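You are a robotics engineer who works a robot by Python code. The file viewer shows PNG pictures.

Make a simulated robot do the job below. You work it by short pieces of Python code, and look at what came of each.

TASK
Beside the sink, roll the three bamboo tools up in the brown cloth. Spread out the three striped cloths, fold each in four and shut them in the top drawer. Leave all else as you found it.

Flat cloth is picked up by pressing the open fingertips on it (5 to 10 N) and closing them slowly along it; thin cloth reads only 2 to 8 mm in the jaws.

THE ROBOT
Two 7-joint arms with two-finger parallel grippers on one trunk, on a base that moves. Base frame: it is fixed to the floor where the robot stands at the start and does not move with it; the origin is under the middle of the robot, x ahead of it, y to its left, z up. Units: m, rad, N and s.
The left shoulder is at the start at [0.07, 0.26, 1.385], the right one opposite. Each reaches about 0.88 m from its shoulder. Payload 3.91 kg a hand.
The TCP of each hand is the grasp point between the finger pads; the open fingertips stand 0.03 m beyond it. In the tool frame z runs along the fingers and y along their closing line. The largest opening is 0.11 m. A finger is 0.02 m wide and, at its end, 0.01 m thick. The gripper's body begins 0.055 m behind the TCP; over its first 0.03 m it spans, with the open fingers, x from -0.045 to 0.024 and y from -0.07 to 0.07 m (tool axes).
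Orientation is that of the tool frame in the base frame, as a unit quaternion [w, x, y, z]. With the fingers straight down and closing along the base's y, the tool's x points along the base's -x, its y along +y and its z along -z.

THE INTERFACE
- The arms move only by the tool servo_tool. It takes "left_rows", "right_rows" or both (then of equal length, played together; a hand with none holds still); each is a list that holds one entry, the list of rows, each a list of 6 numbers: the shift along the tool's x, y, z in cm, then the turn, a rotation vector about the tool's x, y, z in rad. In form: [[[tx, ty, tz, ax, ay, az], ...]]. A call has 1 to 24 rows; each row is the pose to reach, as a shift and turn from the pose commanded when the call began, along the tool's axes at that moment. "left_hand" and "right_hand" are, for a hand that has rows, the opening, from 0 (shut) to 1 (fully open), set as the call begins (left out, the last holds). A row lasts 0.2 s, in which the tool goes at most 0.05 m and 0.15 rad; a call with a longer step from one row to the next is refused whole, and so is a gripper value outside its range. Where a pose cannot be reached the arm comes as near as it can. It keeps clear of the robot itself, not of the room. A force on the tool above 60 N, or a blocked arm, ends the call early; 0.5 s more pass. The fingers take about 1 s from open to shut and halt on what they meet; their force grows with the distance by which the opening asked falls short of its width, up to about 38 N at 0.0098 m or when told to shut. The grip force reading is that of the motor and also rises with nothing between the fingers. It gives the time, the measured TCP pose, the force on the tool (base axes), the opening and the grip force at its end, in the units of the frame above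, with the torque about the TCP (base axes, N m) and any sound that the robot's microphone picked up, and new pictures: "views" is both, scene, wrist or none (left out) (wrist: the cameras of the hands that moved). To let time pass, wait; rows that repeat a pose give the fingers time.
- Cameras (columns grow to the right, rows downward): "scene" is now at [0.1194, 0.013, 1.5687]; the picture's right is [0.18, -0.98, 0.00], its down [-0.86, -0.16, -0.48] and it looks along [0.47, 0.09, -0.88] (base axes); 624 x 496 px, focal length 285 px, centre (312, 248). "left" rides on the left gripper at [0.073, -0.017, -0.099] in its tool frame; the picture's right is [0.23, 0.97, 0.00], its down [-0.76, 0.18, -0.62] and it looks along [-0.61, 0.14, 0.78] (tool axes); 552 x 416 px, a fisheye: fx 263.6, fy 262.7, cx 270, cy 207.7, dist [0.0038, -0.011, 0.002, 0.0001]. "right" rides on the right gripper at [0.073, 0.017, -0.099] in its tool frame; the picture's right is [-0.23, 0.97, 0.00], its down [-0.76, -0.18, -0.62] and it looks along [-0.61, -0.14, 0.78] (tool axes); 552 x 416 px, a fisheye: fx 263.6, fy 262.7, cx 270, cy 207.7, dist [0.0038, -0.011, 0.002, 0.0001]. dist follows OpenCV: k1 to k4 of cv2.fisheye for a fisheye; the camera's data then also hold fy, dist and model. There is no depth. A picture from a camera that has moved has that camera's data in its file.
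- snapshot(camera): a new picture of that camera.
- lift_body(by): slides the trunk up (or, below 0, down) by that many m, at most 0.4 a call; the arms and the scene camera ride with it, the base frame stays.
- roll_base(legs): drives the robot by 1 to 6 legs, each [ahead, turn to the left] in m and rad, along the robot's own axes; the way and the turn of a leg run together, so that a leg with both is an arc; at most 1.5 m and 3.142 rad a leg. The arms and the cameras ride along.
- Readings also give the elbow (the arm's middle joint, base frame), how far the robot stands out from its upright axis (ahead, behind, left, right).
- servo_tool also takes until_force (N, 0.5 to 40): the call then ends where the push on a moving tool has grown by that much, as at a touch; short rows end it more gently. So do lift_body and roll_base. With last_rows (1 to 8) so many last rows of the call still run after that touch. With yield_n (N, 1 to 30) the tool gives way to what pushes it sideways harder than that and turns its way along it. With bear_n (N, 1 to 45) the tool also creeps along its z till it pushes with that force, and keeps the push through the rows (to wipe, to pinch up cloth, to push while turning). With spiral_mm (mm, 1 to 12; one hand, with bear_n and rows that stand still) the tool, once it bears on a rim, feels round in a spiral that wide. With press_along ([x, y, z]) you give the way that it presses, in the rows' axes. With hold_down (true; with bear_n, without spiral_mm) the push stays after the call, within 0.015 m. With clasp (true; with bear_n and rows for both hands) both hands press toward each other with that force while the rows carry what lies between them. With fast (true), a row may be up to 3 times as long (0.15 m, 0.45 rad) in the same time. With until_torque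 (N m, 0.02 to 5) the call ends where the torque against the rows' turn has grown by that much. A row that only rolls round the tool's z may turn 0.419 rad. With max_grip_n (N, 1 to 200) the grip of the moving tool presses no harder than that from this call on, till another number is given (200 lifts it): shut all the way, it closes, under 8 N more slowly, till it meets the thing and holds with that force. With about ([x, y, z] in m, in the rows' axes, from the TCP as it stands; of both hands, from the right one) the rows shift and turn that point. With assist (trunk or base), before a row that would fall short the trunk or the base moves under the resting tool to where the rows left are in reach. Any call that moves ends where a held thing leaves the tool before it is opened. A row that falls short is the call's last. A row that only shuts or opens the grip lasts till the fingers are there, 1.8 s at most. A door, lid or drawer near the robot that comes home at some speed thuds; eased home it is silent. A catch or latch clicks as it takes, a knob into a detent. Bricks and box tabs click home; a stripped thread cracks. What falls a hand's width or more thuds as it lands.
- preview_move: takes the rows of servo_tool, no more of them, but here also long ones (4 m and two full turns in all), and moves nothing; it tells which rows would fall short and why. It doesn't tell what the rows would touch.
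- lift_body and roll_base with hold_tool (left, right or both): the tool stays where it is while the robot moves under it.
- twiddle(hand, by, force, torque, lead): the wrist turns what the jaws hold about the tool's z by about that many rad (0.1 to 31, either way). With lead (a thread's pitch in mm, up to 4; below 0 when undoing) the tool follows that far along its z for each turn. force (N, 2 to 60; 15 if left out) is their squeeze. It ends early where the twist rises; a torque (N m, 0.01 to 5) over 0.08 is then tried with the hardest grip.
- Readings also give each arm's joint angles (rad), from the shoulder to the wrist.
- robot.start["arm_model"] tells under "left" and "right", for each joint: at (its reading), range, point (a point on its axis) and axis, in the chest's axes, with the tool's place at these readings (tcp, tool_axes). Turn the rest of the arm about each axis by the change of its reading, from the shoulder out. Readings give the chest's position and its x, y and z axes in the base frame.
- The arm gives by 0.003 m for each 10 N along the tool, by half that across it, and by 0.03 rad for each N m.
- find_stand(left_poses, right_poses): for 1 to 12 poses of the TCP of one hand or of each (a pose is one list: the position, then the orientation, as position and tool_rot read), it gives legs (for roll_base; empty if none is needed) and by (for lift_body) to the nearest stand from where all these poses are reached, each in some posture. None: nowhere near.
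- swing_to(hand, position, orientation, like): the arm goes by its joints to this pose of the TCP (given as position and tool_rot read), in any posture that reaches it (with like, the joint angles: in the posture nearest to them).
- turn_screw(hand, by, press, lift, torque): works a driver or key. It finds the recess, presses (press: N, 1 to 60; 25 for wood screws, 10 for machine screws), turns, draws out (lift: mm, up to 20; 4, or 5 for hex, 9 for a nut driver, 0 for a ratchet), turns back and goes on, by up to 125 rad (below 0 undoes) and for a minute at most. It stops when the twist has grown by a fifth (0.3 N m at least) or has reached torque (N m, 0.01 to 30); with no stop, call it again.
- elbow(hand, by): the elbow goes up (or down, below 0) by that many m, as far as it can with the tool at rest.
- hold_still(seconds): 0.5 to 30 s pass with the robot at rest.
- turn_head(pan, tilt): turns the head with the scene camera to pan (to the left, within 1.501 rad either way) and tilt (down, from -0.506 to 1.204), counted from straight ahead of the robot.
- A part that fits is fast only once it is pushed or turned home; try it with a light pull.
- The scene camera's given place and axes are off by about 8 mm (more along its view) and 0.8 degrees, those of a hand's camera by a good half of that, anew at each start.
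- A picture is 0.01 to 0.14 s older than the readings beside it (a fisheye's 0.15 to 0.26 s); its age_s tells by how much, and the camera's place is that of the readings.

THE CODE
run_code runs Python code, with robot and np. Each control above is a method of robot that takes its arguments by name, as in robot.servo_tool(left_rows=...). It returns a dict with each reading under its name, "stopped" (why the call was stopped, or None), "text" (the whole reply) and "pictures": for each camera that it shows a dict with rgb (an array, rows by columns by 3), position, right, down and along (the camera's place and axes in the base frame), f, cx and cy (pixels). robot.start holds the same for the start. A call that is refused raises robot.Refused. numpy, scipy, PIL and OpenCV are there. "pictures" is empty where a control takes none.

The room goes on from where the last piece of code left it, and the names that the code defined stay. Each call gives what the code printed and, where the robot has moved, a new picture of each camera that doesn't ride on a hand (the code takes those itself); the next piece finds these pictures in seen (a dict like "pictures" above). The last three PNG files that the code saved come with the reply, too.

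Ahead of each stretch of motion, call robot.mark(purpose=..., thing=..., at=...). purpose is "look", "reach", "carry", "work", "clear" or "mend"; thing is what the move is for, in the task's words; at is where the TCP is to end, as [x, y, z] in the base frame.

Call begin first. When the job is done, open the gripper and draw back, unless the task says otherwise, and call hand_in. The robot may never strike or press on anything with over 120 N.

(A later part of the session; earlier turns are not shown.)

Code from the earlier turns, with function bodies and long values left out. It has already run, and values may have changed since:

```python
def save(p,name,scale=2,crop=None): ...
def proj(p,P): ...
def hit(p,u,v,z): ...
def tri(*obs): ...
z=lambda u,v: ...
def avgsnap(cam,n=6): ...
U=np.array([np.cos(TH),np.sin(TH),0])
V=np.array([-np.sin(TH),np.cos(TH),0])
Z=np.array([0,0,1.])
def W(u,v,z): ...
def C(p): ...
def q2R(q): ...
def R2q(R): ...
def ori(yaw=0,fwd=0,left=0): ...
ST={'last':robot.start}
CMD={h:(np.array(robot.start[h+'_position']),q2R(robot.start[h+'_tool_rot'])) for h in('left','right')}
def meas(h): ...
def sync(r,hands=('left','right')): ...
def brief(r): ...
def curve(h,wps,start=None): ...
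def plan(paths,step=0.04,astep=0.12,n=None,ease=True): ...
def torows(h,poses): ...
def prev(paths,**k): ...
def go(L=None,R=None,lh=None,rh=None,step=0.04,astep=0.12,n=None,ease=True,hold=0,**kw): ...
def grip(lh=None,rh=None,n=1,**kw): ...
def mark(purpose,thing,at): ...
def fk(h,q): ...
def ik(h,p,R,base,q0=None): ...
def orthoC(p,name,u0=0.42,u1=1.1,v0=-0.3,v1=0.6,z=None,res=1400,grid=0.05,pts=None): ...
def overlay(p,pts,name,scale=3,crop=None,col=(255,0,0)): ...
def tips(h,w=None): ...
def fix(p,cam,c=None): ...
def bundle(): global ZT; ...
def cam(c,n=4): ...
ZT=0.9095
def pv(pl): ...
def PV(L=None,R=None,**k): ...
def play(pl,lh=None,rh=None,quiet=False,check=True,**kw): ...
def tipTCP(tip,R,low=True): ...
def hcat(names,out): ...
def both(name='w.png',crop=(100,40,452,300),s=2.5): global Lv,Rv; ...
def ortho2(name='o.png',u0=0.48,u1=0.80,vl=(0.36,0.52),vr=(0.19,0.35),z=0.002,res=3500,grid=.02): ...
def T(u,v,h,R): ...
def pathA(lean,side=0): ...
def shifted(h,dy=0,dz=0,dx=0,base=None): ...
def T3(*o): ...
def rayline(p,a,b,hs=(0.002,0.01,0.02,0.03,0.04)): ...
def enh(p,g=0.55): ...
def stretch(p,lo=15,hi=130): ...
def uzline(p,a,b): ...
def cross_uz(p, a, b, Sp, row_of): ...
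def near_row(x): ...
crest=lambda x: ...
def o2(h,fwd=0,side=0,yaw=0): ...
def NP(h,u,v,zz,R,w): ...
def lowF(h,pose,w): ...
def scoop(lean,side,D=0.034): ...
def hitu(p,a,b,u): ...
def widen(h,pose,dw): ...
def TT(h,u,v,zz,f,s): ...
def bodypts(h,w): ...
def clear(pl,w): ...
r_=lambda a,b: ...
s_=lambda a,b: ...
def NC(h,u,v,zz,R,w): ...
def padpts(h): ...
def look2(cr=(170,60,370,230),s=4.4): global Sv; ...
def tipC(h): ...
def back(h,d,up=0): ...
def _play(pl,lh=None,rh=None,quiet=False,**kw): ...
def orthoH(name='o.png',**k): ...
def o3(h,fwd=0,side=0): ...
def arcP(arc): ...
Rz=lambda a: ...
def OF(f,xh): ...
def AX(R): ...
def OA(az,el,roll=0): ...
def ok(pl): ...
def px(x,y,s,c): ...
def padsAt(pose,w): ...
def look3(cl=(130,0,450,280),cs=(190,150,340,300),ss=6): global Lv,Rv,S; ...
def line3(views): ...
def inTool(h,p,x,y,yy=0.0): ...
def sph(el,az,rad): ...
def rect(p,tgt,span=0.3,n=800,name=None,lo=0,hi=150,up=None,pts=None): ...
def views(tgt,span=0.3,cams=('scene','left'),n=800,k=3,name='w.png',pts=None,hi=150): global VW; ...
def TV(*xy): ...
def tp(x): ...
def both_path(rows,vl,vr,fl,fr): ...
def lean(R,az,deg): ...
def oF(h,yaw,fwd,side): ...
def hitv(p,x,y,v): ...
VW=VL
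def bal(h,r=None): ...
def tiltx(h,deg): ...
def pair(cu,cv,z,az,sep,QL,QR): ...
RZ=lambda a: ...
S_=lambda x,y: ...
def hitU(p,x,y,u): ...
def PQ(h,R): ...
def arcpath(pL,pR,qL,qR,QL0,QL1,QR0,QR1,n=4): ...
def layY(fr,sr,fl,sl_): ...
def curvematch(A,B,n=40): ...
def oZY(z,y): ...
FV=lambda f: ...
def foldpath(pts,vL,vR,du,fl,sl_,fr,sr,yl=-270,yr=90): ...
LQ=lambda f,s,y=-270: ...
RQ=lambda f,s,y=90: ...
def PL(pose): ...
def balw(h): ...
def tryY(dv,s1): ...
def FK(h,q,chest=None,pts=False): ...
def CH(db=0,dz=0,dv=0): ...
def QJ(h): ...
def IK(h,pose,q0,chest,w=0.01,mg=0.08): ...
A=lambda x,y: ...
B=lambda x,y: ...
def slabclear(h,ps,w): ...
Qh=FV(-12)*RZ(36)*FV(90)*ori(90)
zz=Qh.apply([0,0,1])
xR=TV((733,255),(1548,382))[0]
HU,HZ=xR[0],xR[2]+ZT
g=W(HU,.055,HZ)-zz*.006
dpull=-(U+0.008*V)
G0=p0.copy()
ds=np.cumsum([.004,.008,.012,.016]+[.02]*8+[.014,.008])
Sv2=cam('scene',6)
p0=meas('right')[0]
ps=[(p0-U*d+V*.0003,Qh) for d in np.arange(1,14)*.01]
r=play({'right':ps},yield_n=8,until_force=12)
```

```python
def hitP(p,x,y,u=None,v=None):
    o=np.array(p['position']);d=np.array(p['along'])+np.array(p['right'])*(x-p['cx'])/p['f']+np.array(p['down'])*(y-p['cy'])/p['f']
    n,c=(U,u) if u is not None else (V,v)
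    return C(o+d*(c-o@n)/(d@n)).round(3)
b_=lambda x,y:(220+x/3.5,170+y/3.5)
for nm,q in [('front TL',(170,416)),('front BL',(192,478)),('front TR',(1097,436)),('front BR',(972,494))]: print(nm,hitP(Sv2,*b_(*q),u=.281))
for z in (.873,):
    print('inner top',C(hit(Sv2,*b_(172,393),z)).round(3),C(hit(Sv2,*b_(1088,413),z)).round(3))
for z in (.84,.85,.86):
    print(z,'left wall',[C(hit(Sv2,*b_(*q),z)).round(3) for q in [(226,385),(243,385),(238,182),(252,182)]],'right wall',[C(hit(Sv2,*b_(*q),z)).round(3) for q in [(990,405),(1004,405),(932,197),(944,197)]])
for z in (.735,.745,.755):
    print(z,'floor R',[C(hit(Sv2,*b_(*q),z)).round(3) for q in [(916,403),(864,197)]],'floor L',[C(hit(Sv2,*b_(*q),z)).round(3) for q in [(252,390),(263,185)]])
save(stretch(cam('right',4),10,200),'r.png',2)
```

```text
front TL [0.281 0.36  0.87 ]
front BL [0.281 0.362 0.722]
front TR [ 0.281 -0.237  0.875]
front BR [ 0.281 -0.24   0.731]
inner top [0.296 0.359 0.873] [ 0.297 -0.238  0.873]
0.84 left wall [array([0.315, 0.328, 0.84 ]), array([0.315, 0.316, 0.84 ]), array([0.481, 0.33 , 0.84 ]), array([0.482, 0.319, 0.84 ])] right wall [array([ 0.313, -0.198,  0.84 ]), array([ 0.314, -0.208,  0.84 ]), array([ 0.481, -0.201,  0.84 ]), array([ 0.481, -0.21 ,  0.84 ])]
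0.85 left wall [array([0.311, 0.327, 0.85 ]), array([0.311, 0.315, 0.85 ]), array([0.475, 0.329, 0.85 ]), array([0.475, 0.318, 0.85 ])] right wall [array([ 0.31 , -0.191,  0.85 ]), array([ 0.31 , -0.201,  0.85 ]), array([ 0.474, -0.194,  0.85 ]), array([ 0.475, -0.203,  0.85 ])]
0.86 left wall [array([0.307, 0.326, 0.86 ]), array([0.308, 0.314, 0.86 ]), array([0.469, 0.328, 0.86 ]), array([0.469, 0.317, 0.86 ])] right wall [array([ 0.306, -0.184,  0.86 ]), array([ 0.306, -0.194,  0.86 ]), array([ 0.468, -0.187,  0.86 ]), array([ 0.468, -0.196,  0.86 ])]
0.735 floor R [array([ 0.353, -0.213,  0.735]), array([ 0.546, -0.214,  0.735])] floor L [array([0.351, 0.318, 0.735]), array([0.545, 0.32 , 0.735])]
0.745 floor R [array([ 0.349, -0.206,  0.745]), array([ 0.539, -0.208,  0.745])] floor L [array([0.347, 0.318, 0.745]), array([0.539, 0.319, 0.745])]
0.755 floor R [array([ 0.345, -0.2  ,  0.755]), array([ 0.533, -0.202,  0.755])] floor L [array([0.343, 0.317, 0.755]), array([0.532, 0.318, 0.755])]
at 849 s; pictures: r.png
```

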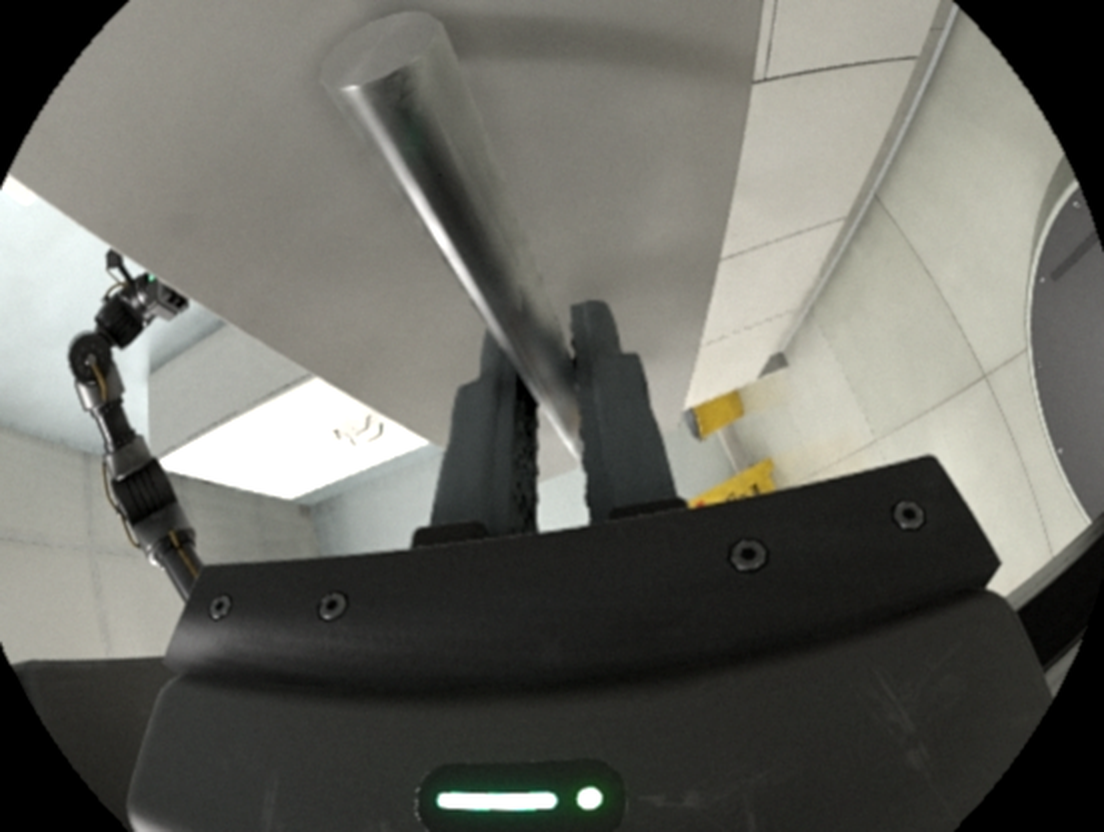

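```python
DR=dict(open=.351,floor=.762,wall=.847,vl=.316,vr=-.194)
def boxes():
    uf=.502-DR['open']
    return [((uf,uf+.018),(-.24,.362),(.72,.875)),((uf,.6),(DR['vl'],DR['vl']+.014),(.73,DR['wall'])),((uf,.6),(DR['vr']-.014,DR['vr']),(.73,DR['wall'])),
            ((uf,.6),(DR['vr'],DR['vl']),(.73,DR['floor'])),((.457,1.1),(-.26,1.5),(.879,ZT)),((uf-.05,uf),(-.042,.163),(.797,.812))]
def dclear(pl,w):
    out={}
    for h,ps in pl.items():
        B_,nf=bodypts(h,w);res=np.full((len(boxes()),2),9.)
        for p,R in ps:
            X=R.apply(B_)+p;Xc=np.c_[X@U,X@V,X[:,2]]
            for i,bx in enumerate(boxes()):
                bx=np.array(bx);d=np.maximum(bx[:,0]-Xc,Xc-bx[:,1]);dd=np.where((d>0).any(1),np.linalg.norm(np.maximum(d,0),axis=1),d.max(1))
                res[i]=np.minimum(res[i],[dd[:nf].min(),dd[nf:].min()])
        out[h]={n:tuple(float(x) for x in res[i].round(3)) for i,n in enumerate(['front','L','R','floor','slab','handle'])}
    return out
p0=meas('right')[0];CMD['right']=(p0,Qh)
Rw=[(p0-zz*.05,Qh),(p0-zz*.065+Z*.08,Qh),(W(.13,-.02,1.0),o2('right',62,48)),(W(.27,-.02,1.03),o2('right',30,66)),T(.40,.04,.125,o2('right',0,80))]
pr=plan({'right':Rw},.035,.12);print(len(pr['right']),dclear(pr,.045),pv(pr)['text'][:400])
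Lw=[T(.56,.33,.25,ori(-225)),T(.50,.29,.25,ori(-180)),T(.45,.25,.25,ori(-135)),T(.40,.22,.25,ori(-92))]
pl=plan({'left':Lw},.035,.12);print(len(pl['left']),pv({'left':pl['left'][:-3]})['text'][:400])
```

```text
19 {'right': {'front': (0.029, 0.074), 'L': (0.256, 0.303), 'R': (0.192, 0.122), 'floor': (0.043, 0.084), 'slab': (0.118, 0.071), 'handle': (0.011, 0.044)}} every row is in reach
27 every row is in reach
at 849 s; pictures: scene
```

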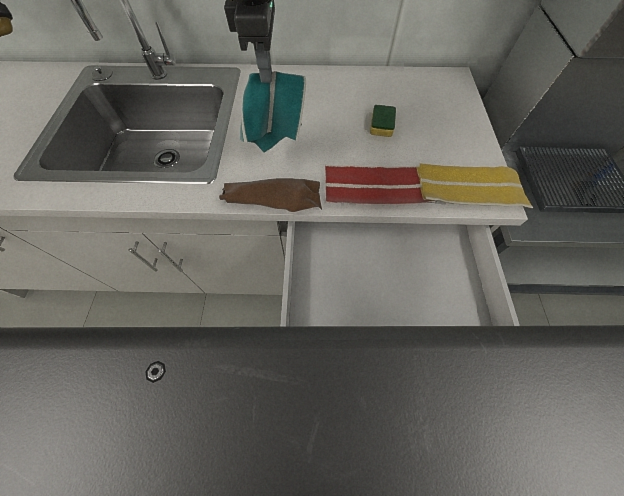

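```python
mark('clear','top drawer',Rw[0][0])
r=grip(rh=.045,n=1,quiet=True)
pl=plan({'left':Lw},.035,.12);N=len(pl['left']);pr=plan({'right':Rw},.035,.12,n=N);print(len(pr['right']),N)
h=N//2
mark('mend','teal striped cloth',Rw[-1][0])
r=play({'left':pl['left'][:h],'right':pr['right'][:h]},quiet=True);print(r['stopped'],C(np.array(r['right_elbow'])).round(2))
r=play({'left':pl['left'][h:],'right':pr['right'][h:]},rh=.09)
r=robot.hold_still(seconds=1.2);ST['last']=r;print(r['left_grip_width'])
views((.40,.20,.17),.3,cams=('scene','right'),n=850,k=4,hi=170)
Lv=cam('left',3);save(stretch(Lv,10,170),'l.png',2)
```

```text
27 27
None [ 0.04 -0.39  1.28]
t=857.2 stop=None
  l uvz=[0.399  0.2199 1.1905] F=[0.9 0.4 0.4] w=0.0023 g=15.5 q=[ 2.14 -0.09 -1.83  1.69 -1.18  0.52  1.75]
  r uvz=[0.4    0.0113 1.0398] F=[1.3 0.8 0.5] w=0.0901 g=0.0 q=[ 0.64  1.13 -0.98  1.82 -0.56  0.76  0.75]
  left joints allow a turn about the tool's z of: [4.363, -1.222]
  right joints allow a turn about the tool's z of: [2.443, -3.84]
0.0023
at 859 s; pictures: scene, w.png, l.png
```

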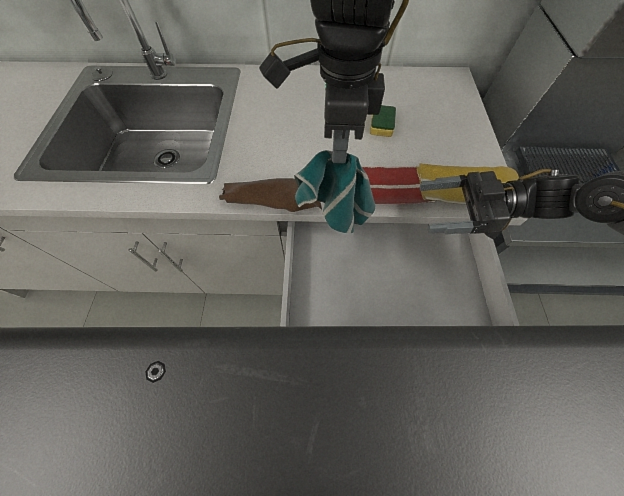

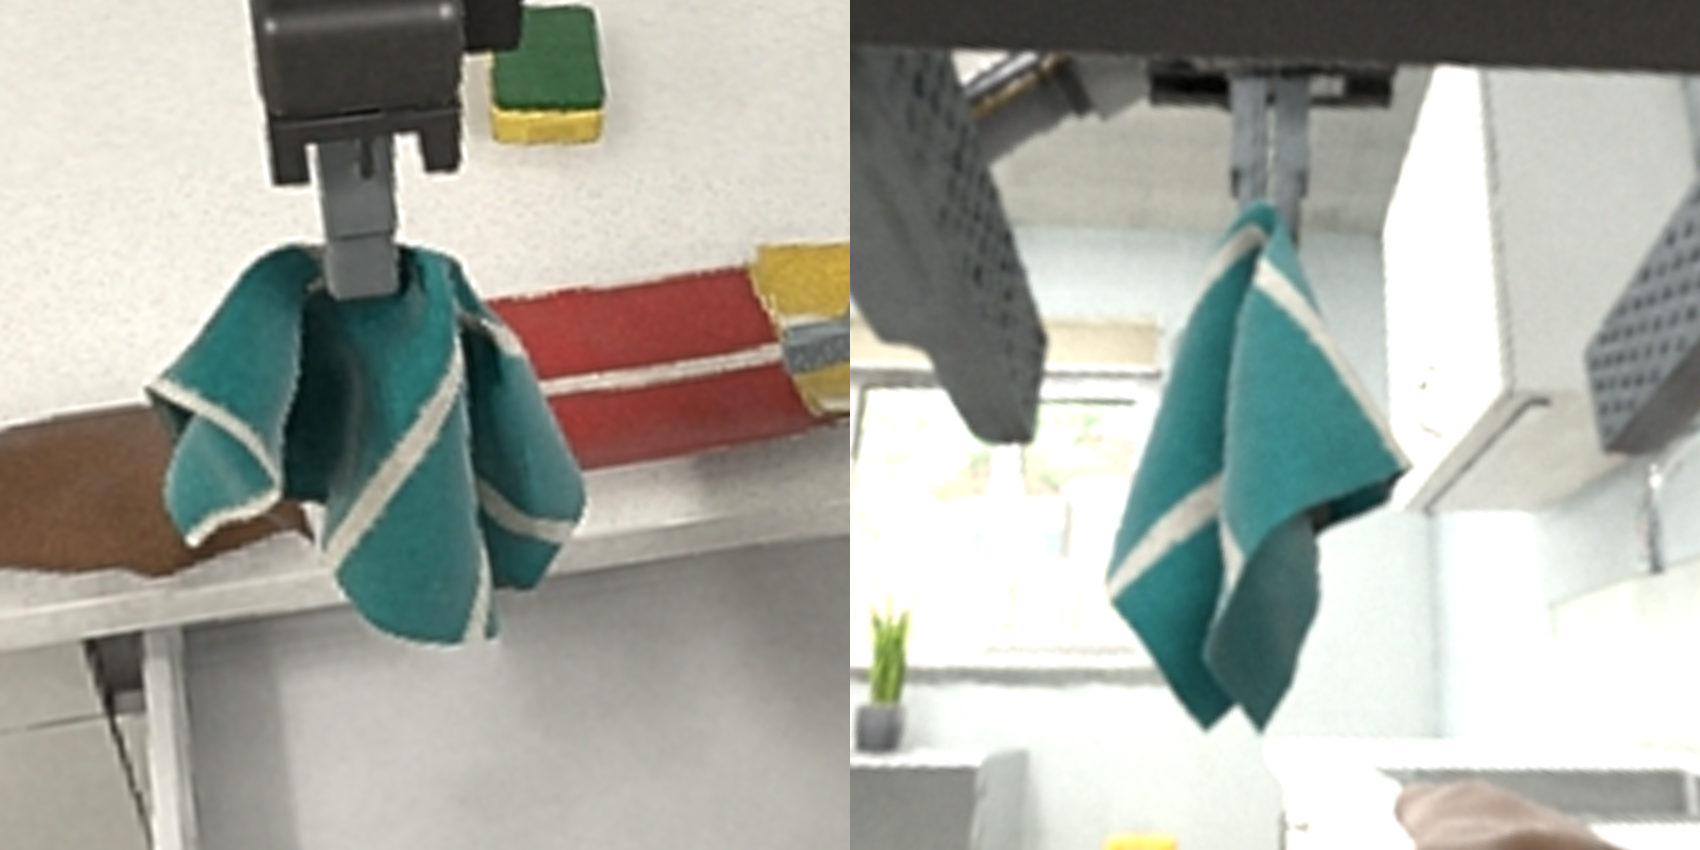

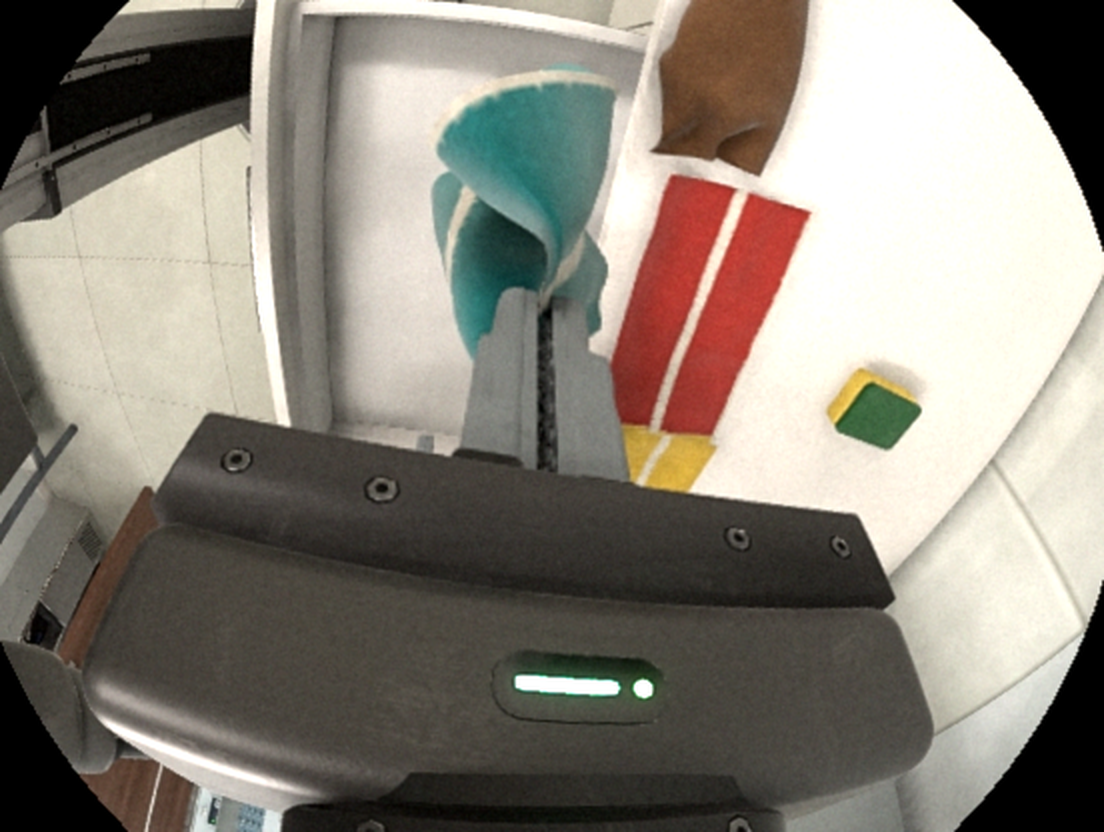

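```python
pl=plan({'left':[T(.40,.23,.27,ori(-165))]},.03,.09)
r=play(pl)
r=robot.hold_still(seconds=1.5);ST['last']=r;print(r['left_grip_width'])
views((.40,.20,.18),.28,cams=('scene','right'),n=850,k=4,hi=170)
Lv=cam('left',3);save(stretch(Lv,10,170),'l.png',2)
```

```text
t=862.1 stop=None
  l uvz=[0.4003 0.2299 1.2088] F=[ 0.9  0.3 -0.1] w=0.0023 g=15.2 q=[ 2.27 -0.09 -1.95  1.73 -1.01  0.62  0.52]
  r uvz=[0.4    0.0112 1.0397] F=[1.4 0.7 0.5] w=0.0901 g=0.1 q=[ 0.64  1.13 -0.98  1.82 -0.56  0.76  0.75]
  left joints allow a turn about the tool's z of: [3.665, -2.618]
0.0023
at 864 s; pictures: scene, w.png, l.png
```

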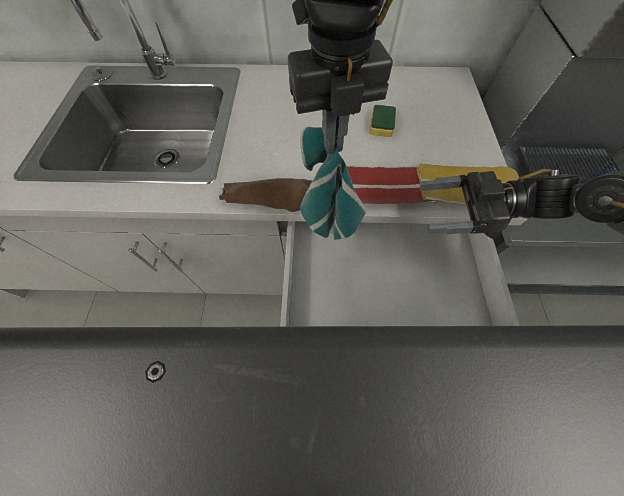

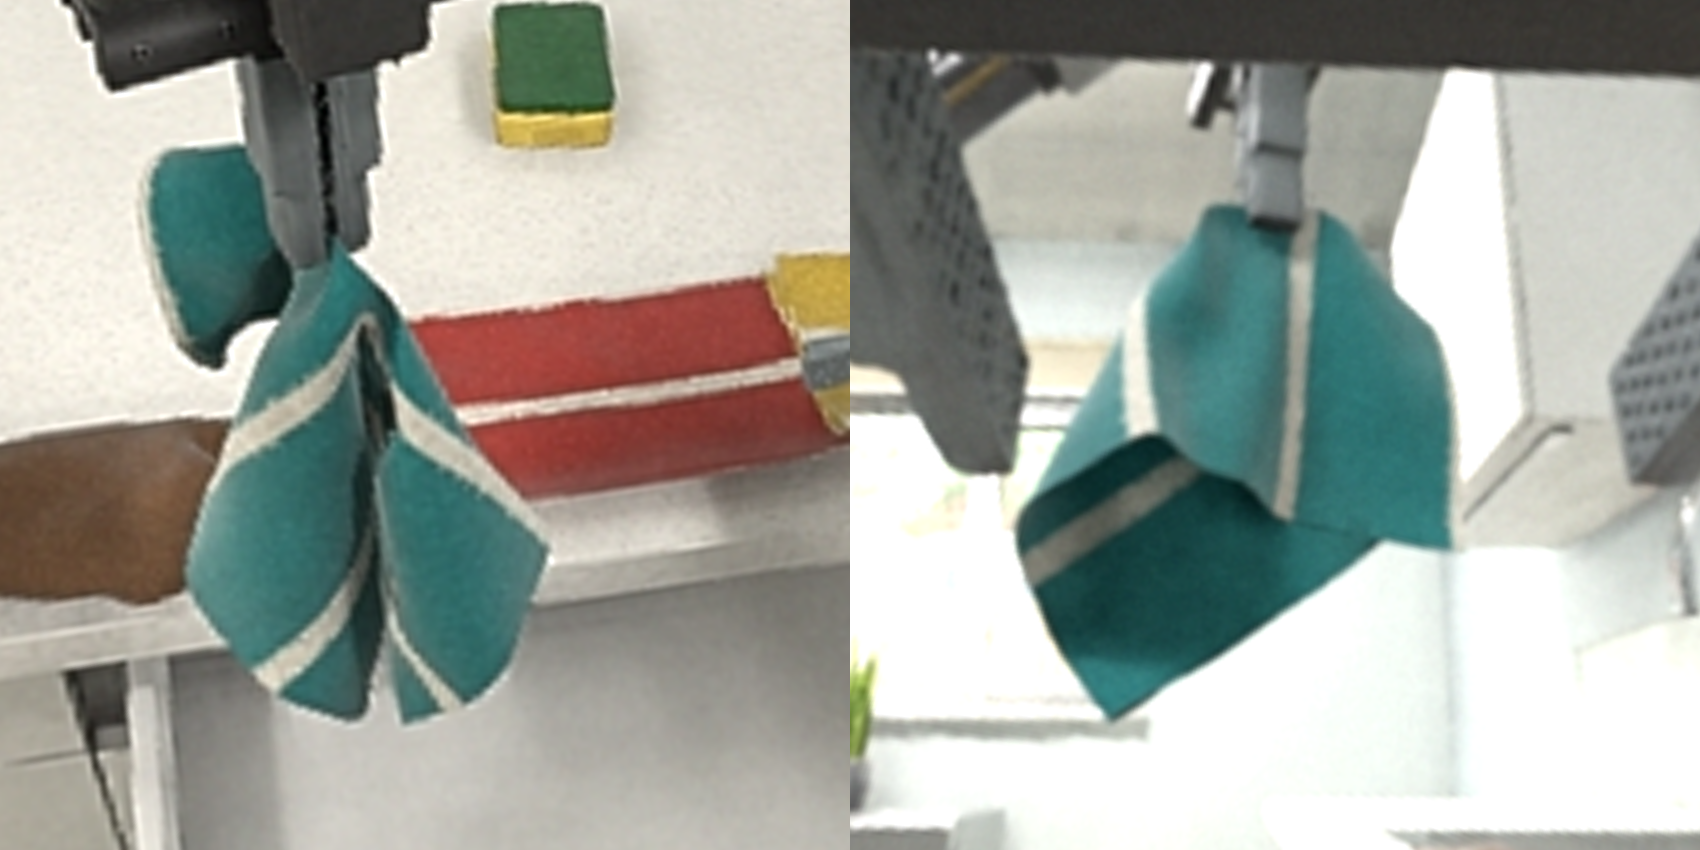

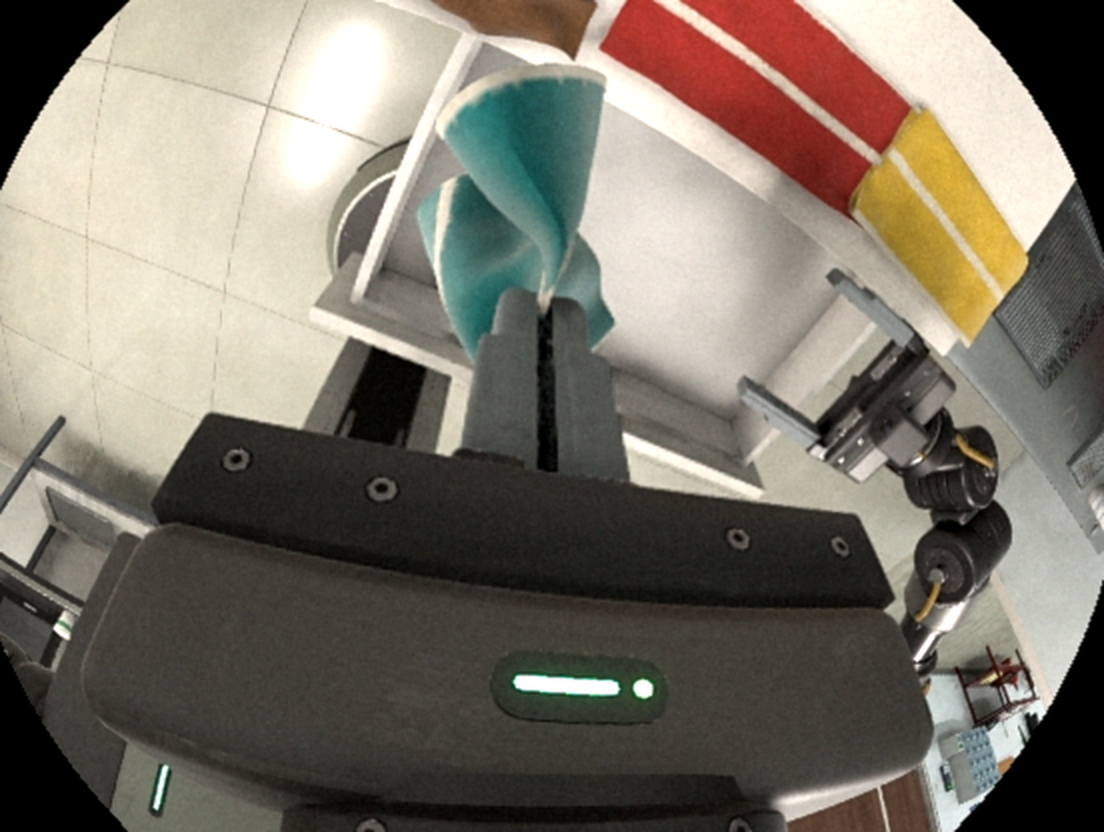

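```python
views((.385,.165,.165),.13,cams=('scene','right'),n=850,k=5,hi=170)
```

```text
at 864 s; pictures: w.png
```

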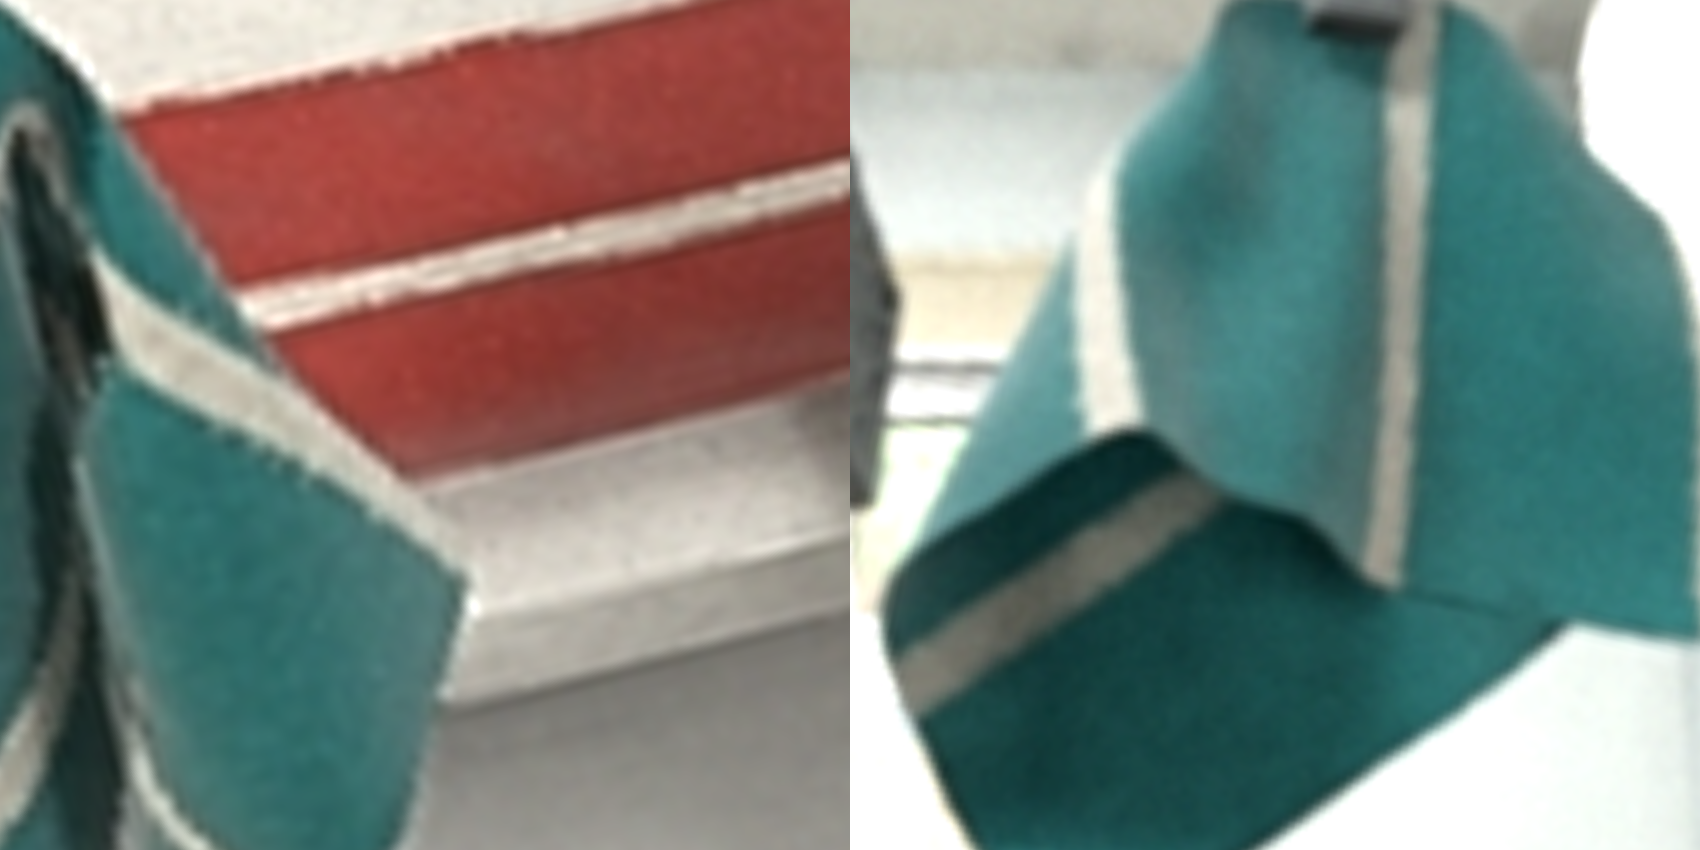

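```python
print('apex',TV((472,575),(1120,430)))
print('stripe');curvematch([(400,500),(300,420),(180,360)],[(1120,430),(1105,330),(1098,230),(1110,170)])
print('near edge');curvematch([(455,640),(435,730),(410,830)],[(1120,430),(1050,468),(980,510),(915,555),(885,610),(900,690)])
Lv=cam('left',4);q=rect(Lv,(.385,.165,.165),.13,850,'l.png',hi=170,pts=[W(*(TV((472,575),(1120,430))[0]+[0,0,ZT]))])
```

```text
apex (array([0.3597, 0.1651, 0.163 ]), [0.002, 0.002])
stripe
(400, 500) [1105.  330.] (array([0.3573, 0.1765, 0.1854]), [0.0001, 0.0001])
(300, 420) [1101.  216.] (array([0.3542, 0.1912, 0.2128]), [0.0, 0.0])
(180, 360) [1110.  170.] (array([0.3542, 0.207 , 0.2301]), [0.0005, 0.0005])
near edge
(455, 640) [1042.  473.] (array([0.349 , 0.1704, 0.1593]), [0.0002, 0.0002])
(435, 730) [975. 514.] (array([0.3377, 0.1767, 0.1544]), [0.0001, 0.0001])
(410, 830) [907. 569.] (array([0.3262, 0.1837, 0.1473]), [0.0002, 0.0002])
at 864 s; pictures: l.png
```

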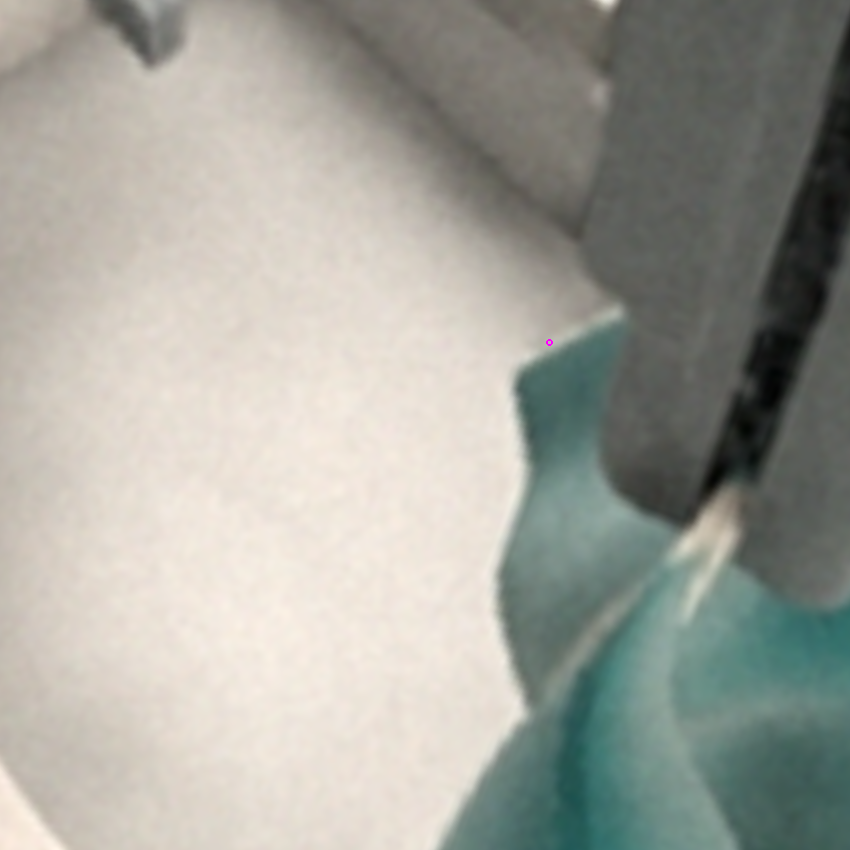

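```python
def cm(pa,A,pb,B,n=40):
    P=np.array(B,float);s=np.r_[0,np.cumsum(np.linalg.norm(np.diff(P,axis=0),axis=1))];t=np.linspace(0,s[-1],n);Bd=np.c_[np.interp(t,s,P[:,0]),np.interp(t,s,P[:,1])]
    for a in A:
        res=[T3((pa,)+tuple(a),(pb,)+tuple(b)) for b in Bd];i=int(np.argmin([x[1][0] for x in res]));print(a,Bd[i].round(),res[i])
Rr=VW['right']
for a,b in [((518,375),(290,430)),((530,470),(360,485)),((498,580),(455,517)),((530,712),(535,585))]: print(T3((q,)+a,(Rr,)+b))
cm(q,[(518,375),(530,470),(498,580),(530,712)],Rr,[(270,430),(300,432),(360,485),(455,517),(535,585),(700,615)])
```

```text
(array([0.3659, 0.1661, 0.1637]), [0.0018, 0.0018])
(array([0.375 , 0.1788, 0.1594]), [0.0005, 0.0005])
(array([0.3901, 0.1892, 0.1571]), [0.0004, 0.0004])
(array([0.4013, 0.2068, 0.1508]), [0.0024, 0.0024])
(518, 375) [315. 445.] (array([0.3677, 0.1664, 0.1625]), [0.0004, 0.0004])
(530, 470) [361. 485.] (array([0.3751, 0.1789, 0.1594]), [0.0004, 0.0004])
(498, 580) [455. 517.] (array([0.3901, 0.1892, 0.1571]), [0.0004, 0.0004])
(530, 712) [512. 565.] (array([0.3996, 0.2073, 0.1538]), [0.0001, 0.0001])
at 864 s; pictures: none, as the robot has not moved
```

```python
QA=oZY([-0.156,0.985,0.05],[-0.977,-0.184,-0.10]);print(AX(QA),AX(CMD['right'][1]))
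za=np.array([-0.156,0.985,0.05]);ap=np.array([.364,.165,.163])
ws=[T(*(ap-za*.03+[0,0,.005]),QA),T(*(ap+za*.03+[0,0,.006]),QA)]
pl=plan({'right':ws},.016,.1);print(len(pl['right']),pv(pl)['text'][:200])
mark('mend','teal striped cloth',ws[-1][0])
r=play(pl,rh=.10)
views((.365,.18,.165),.16,cams=('scene','right'),n=800,k=3,hi=170)
```

```text
[[ 0.09  0.06 -0.99]
 [-0.98 -0.15 -0.1 ]
 [-0.16  0.99  0.05]] [[-0.   -0.17 -0.98]
 [-1.    0.    0.  ]
 [ 0.    0.98 -0.17]]
12 every row is in reach
t=866.5 stop=None
  l uvz=[0.4005 0.23   1.2087] F=[0.9 0.6 0.4] w=0.0023 g=15.1 q=[ 2.28 -0.09 -1.97  1.73 -0.98  0.63  0.53]
  r uvz=[0.3634 0.166  1.0782] F=[1.4 0.6 0.8] w=0.0999 g=0.0 q=[ 0.65  0.84 -1.01  1.96 -0.47  0.62  0.75]
  right joints allow a turn about the tool's z of: [2.269, -3.84]
at 867 s; pictures: scene, w.png
```

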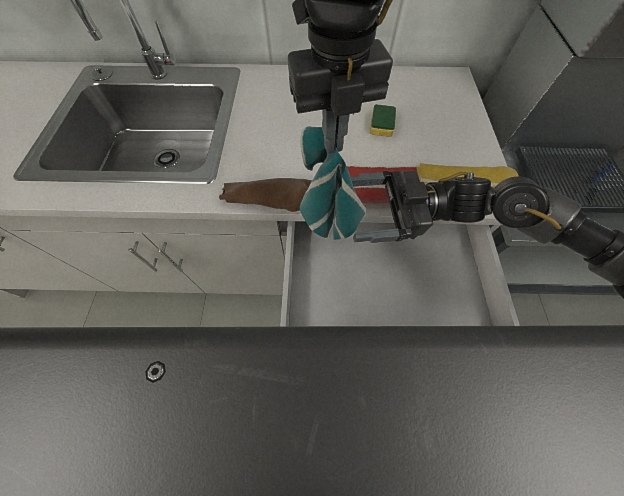

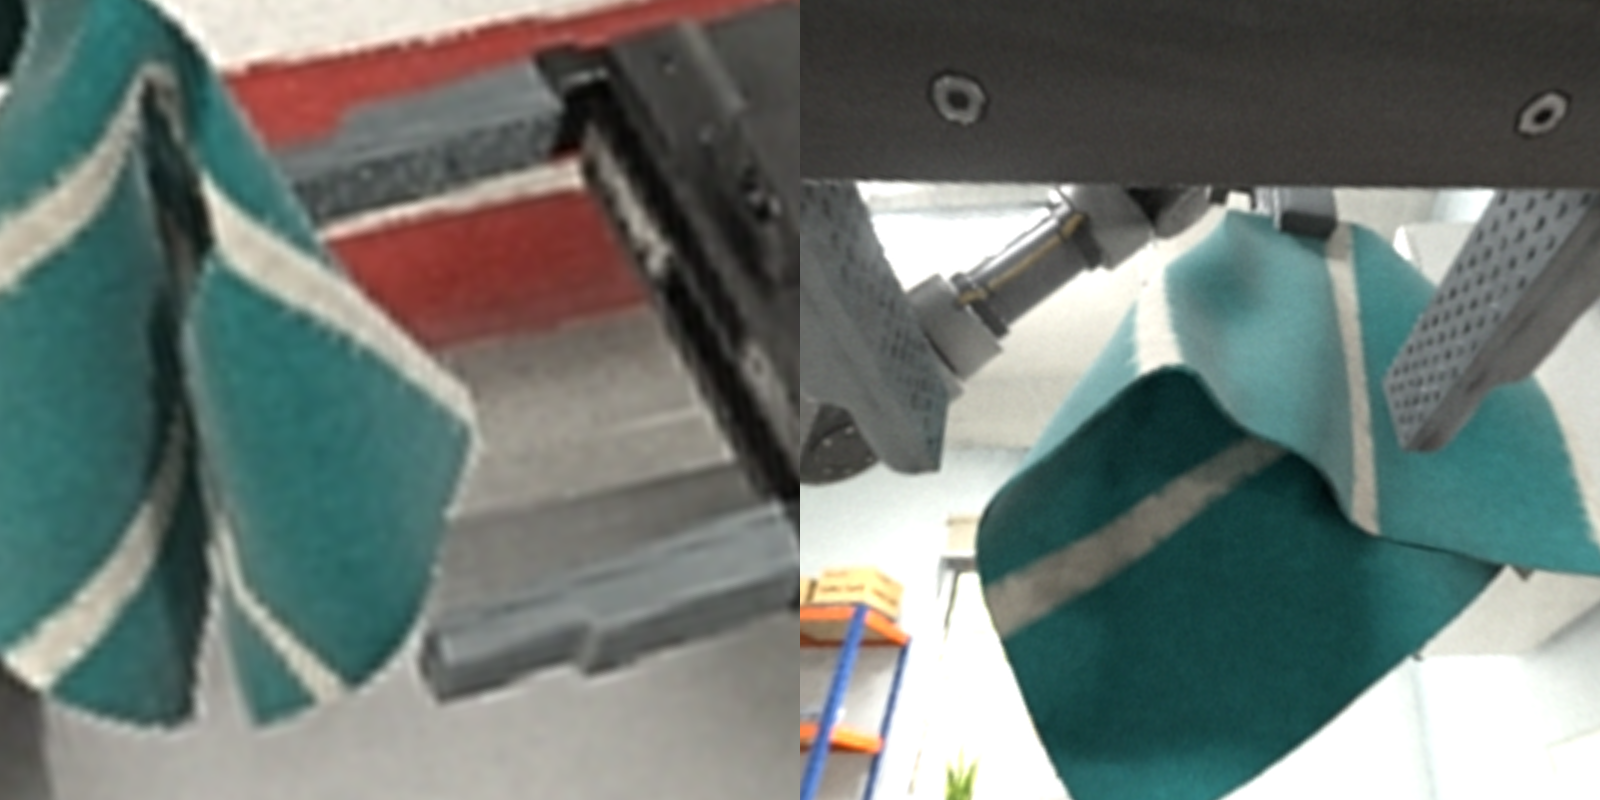

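```python
p,R=CMD['right']
r=play({'right':[(p+R.apply([0,0,d]),R) for d in (0,.001,.002,.003,.004,.005,.005)]},rh=0,max_grip_n=20,check=False)
r=robot.hold_still(seconds=0.5);ST['last']=r;print(r['right_grip_width'],r['right_contact_force'])
views((.365,.19,.165),.2,cams=('scene','right'),n=800,k=3,hi=170)
Lv=cam('left',3);save(stretch(Lv,10,170),'l.png',2)
```

```text
t=872.1 stop=None
  l uvz=[0.4007 0.2301 1.2087] F=[1.1 0.6 0.3] w=0.0023 g=15.3 q=[ 2.28 -0.09 -1.97  1.73 -0.98  0.63  0.53]
  r uvz=[0.3633 0.1702 1.0786] F=[1.4 0.8 0.8] w=0.0027 g=19.7 q=[ 0.65  0.83 -1.01  1.96 -0.47  0.61  0.76]
  right joints allow a turn about the tool's z of: [2.269, -3.84]
0.0027 [1.2, 1.0, 0.7]
at 873 s; pictures: scene, w.png, l.png
```

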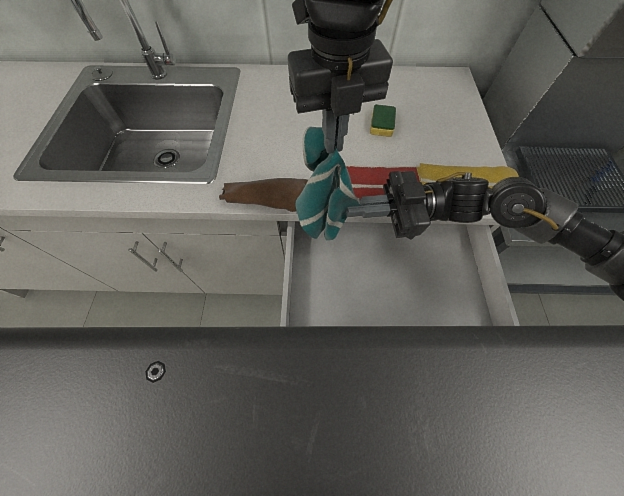

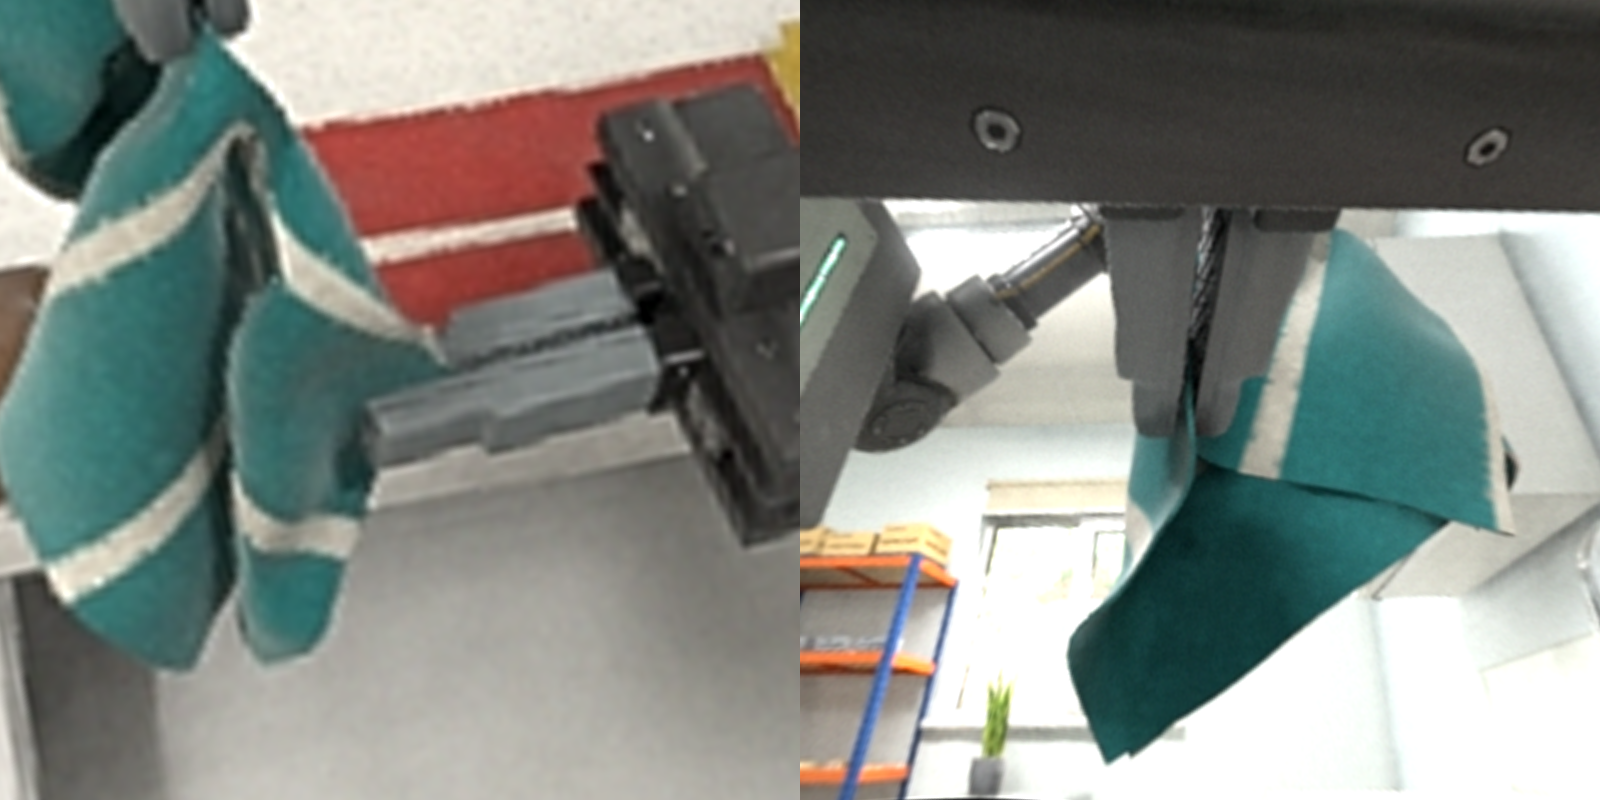

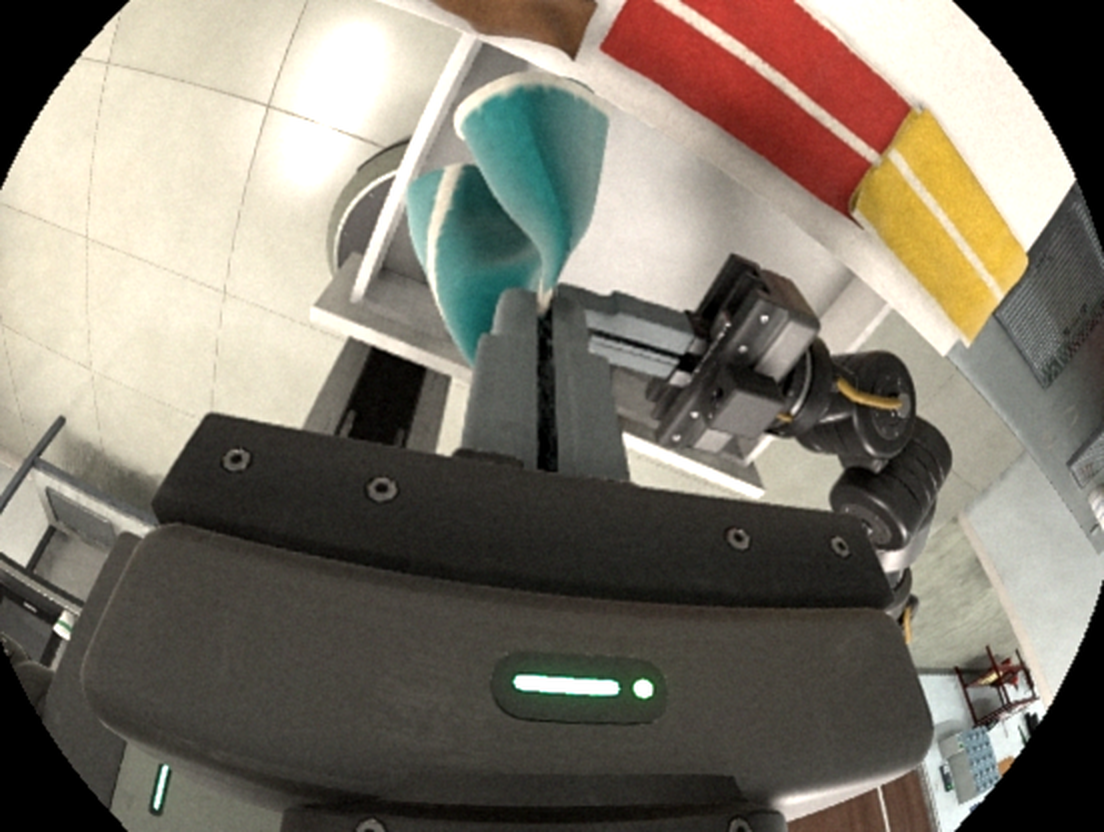

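```python
pR=tipC('right');pL=tipC('left');print(np.linalg.norm(pR-pL))
QL1=lean(ori(-150),-90,38);QR1=o2('right',0,40)
L,R=arcpath(pL,pR,np.array([0.39,0.255,0.235]),np.array([0.375,0.155,0.265]),CMD['left'][1],QL1,CMD['right'][1],QR1,3)
pl=plan({'left':L,'right':R},0.02,0.09);print(len(pl['left']),pv(pl)['text'][:300])
r=play(pl)
# left lets go and draws off
Lw=[back('left',.045),T(.39,.33,.22,lean(ori(-115),-90,60)),T(.38,.32,.17,o2('left',0,78))]
Rw=[T(.375,.15,.272,o2('right',0,30)),T(.378,.145,.28,o2('right',0,12)),T(.38,.14,.28,ori(110))]
pl=plan({'left':Lw,'right':Rw},0.022,0.1);print(len(pl['left']),pv(pl)['text'][:300])
pl={h:[CMD[h]]*2+pl[h] for h in pl}
r=play(pl,lh=.04)
r=robot.hold_still(seconds=1);ST['last']=r;print(r['right_grip_width'],r['left_grip_width'])
views((.38,.14,.14),.36,cams=('scene','left'),n=850,k=3,hi=170)
Rv=cam('right',3);save(stretch(Rv,10,170),'r.png',2)
```

```text
0.11177271581204419
12 every row is in reach
t=875.6 stop=None
  l uvz=[0.3904 0.273  1.1678] F=[0.5 0.5 0.4] w=0.0023 g=15.7 q=[ 1.95  0.47 -1.87  2.13 -0.61  0.14  0.69]
  r uvz=[0.3746 0.136  1.1972] F=[1.5 0.8 0.2] w=0.0027 g=19.3 q=[ 1.5   0.78 -1.07  2.3  -1.23  0.25  1.67]
  left joints allow a turn about the tool's z of: [3.665, -2.269]
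  right joints allow a turn about the tool's z of: [1.222, -4.538]
16 every row is in reach
t=880.4 stop=None
  l uvz=[0.3795 0.3499 1.0854] F=[0.6 0.4 0.6] w=0.0403 g=0.2 q=[ 1.31  0.91 -1.85  2.07 -0.03  0.35  1.08]
  r uvz=[0.3798 0.141  1.2187] F=[1.5 0.8 0.5] w=0.0027 g=19.4 q=[ 2.21  0.33 -1.8   2.1  -1.24  0.51  1.46]
  left joints allow a turn about the tool's z of: [4.189, -1.92]
  right joints allow a turn about the tool's z of: [1.571, -4.538]
0.0027 0.0403
at 884 s; pictures: scene, w.png, r.png
```

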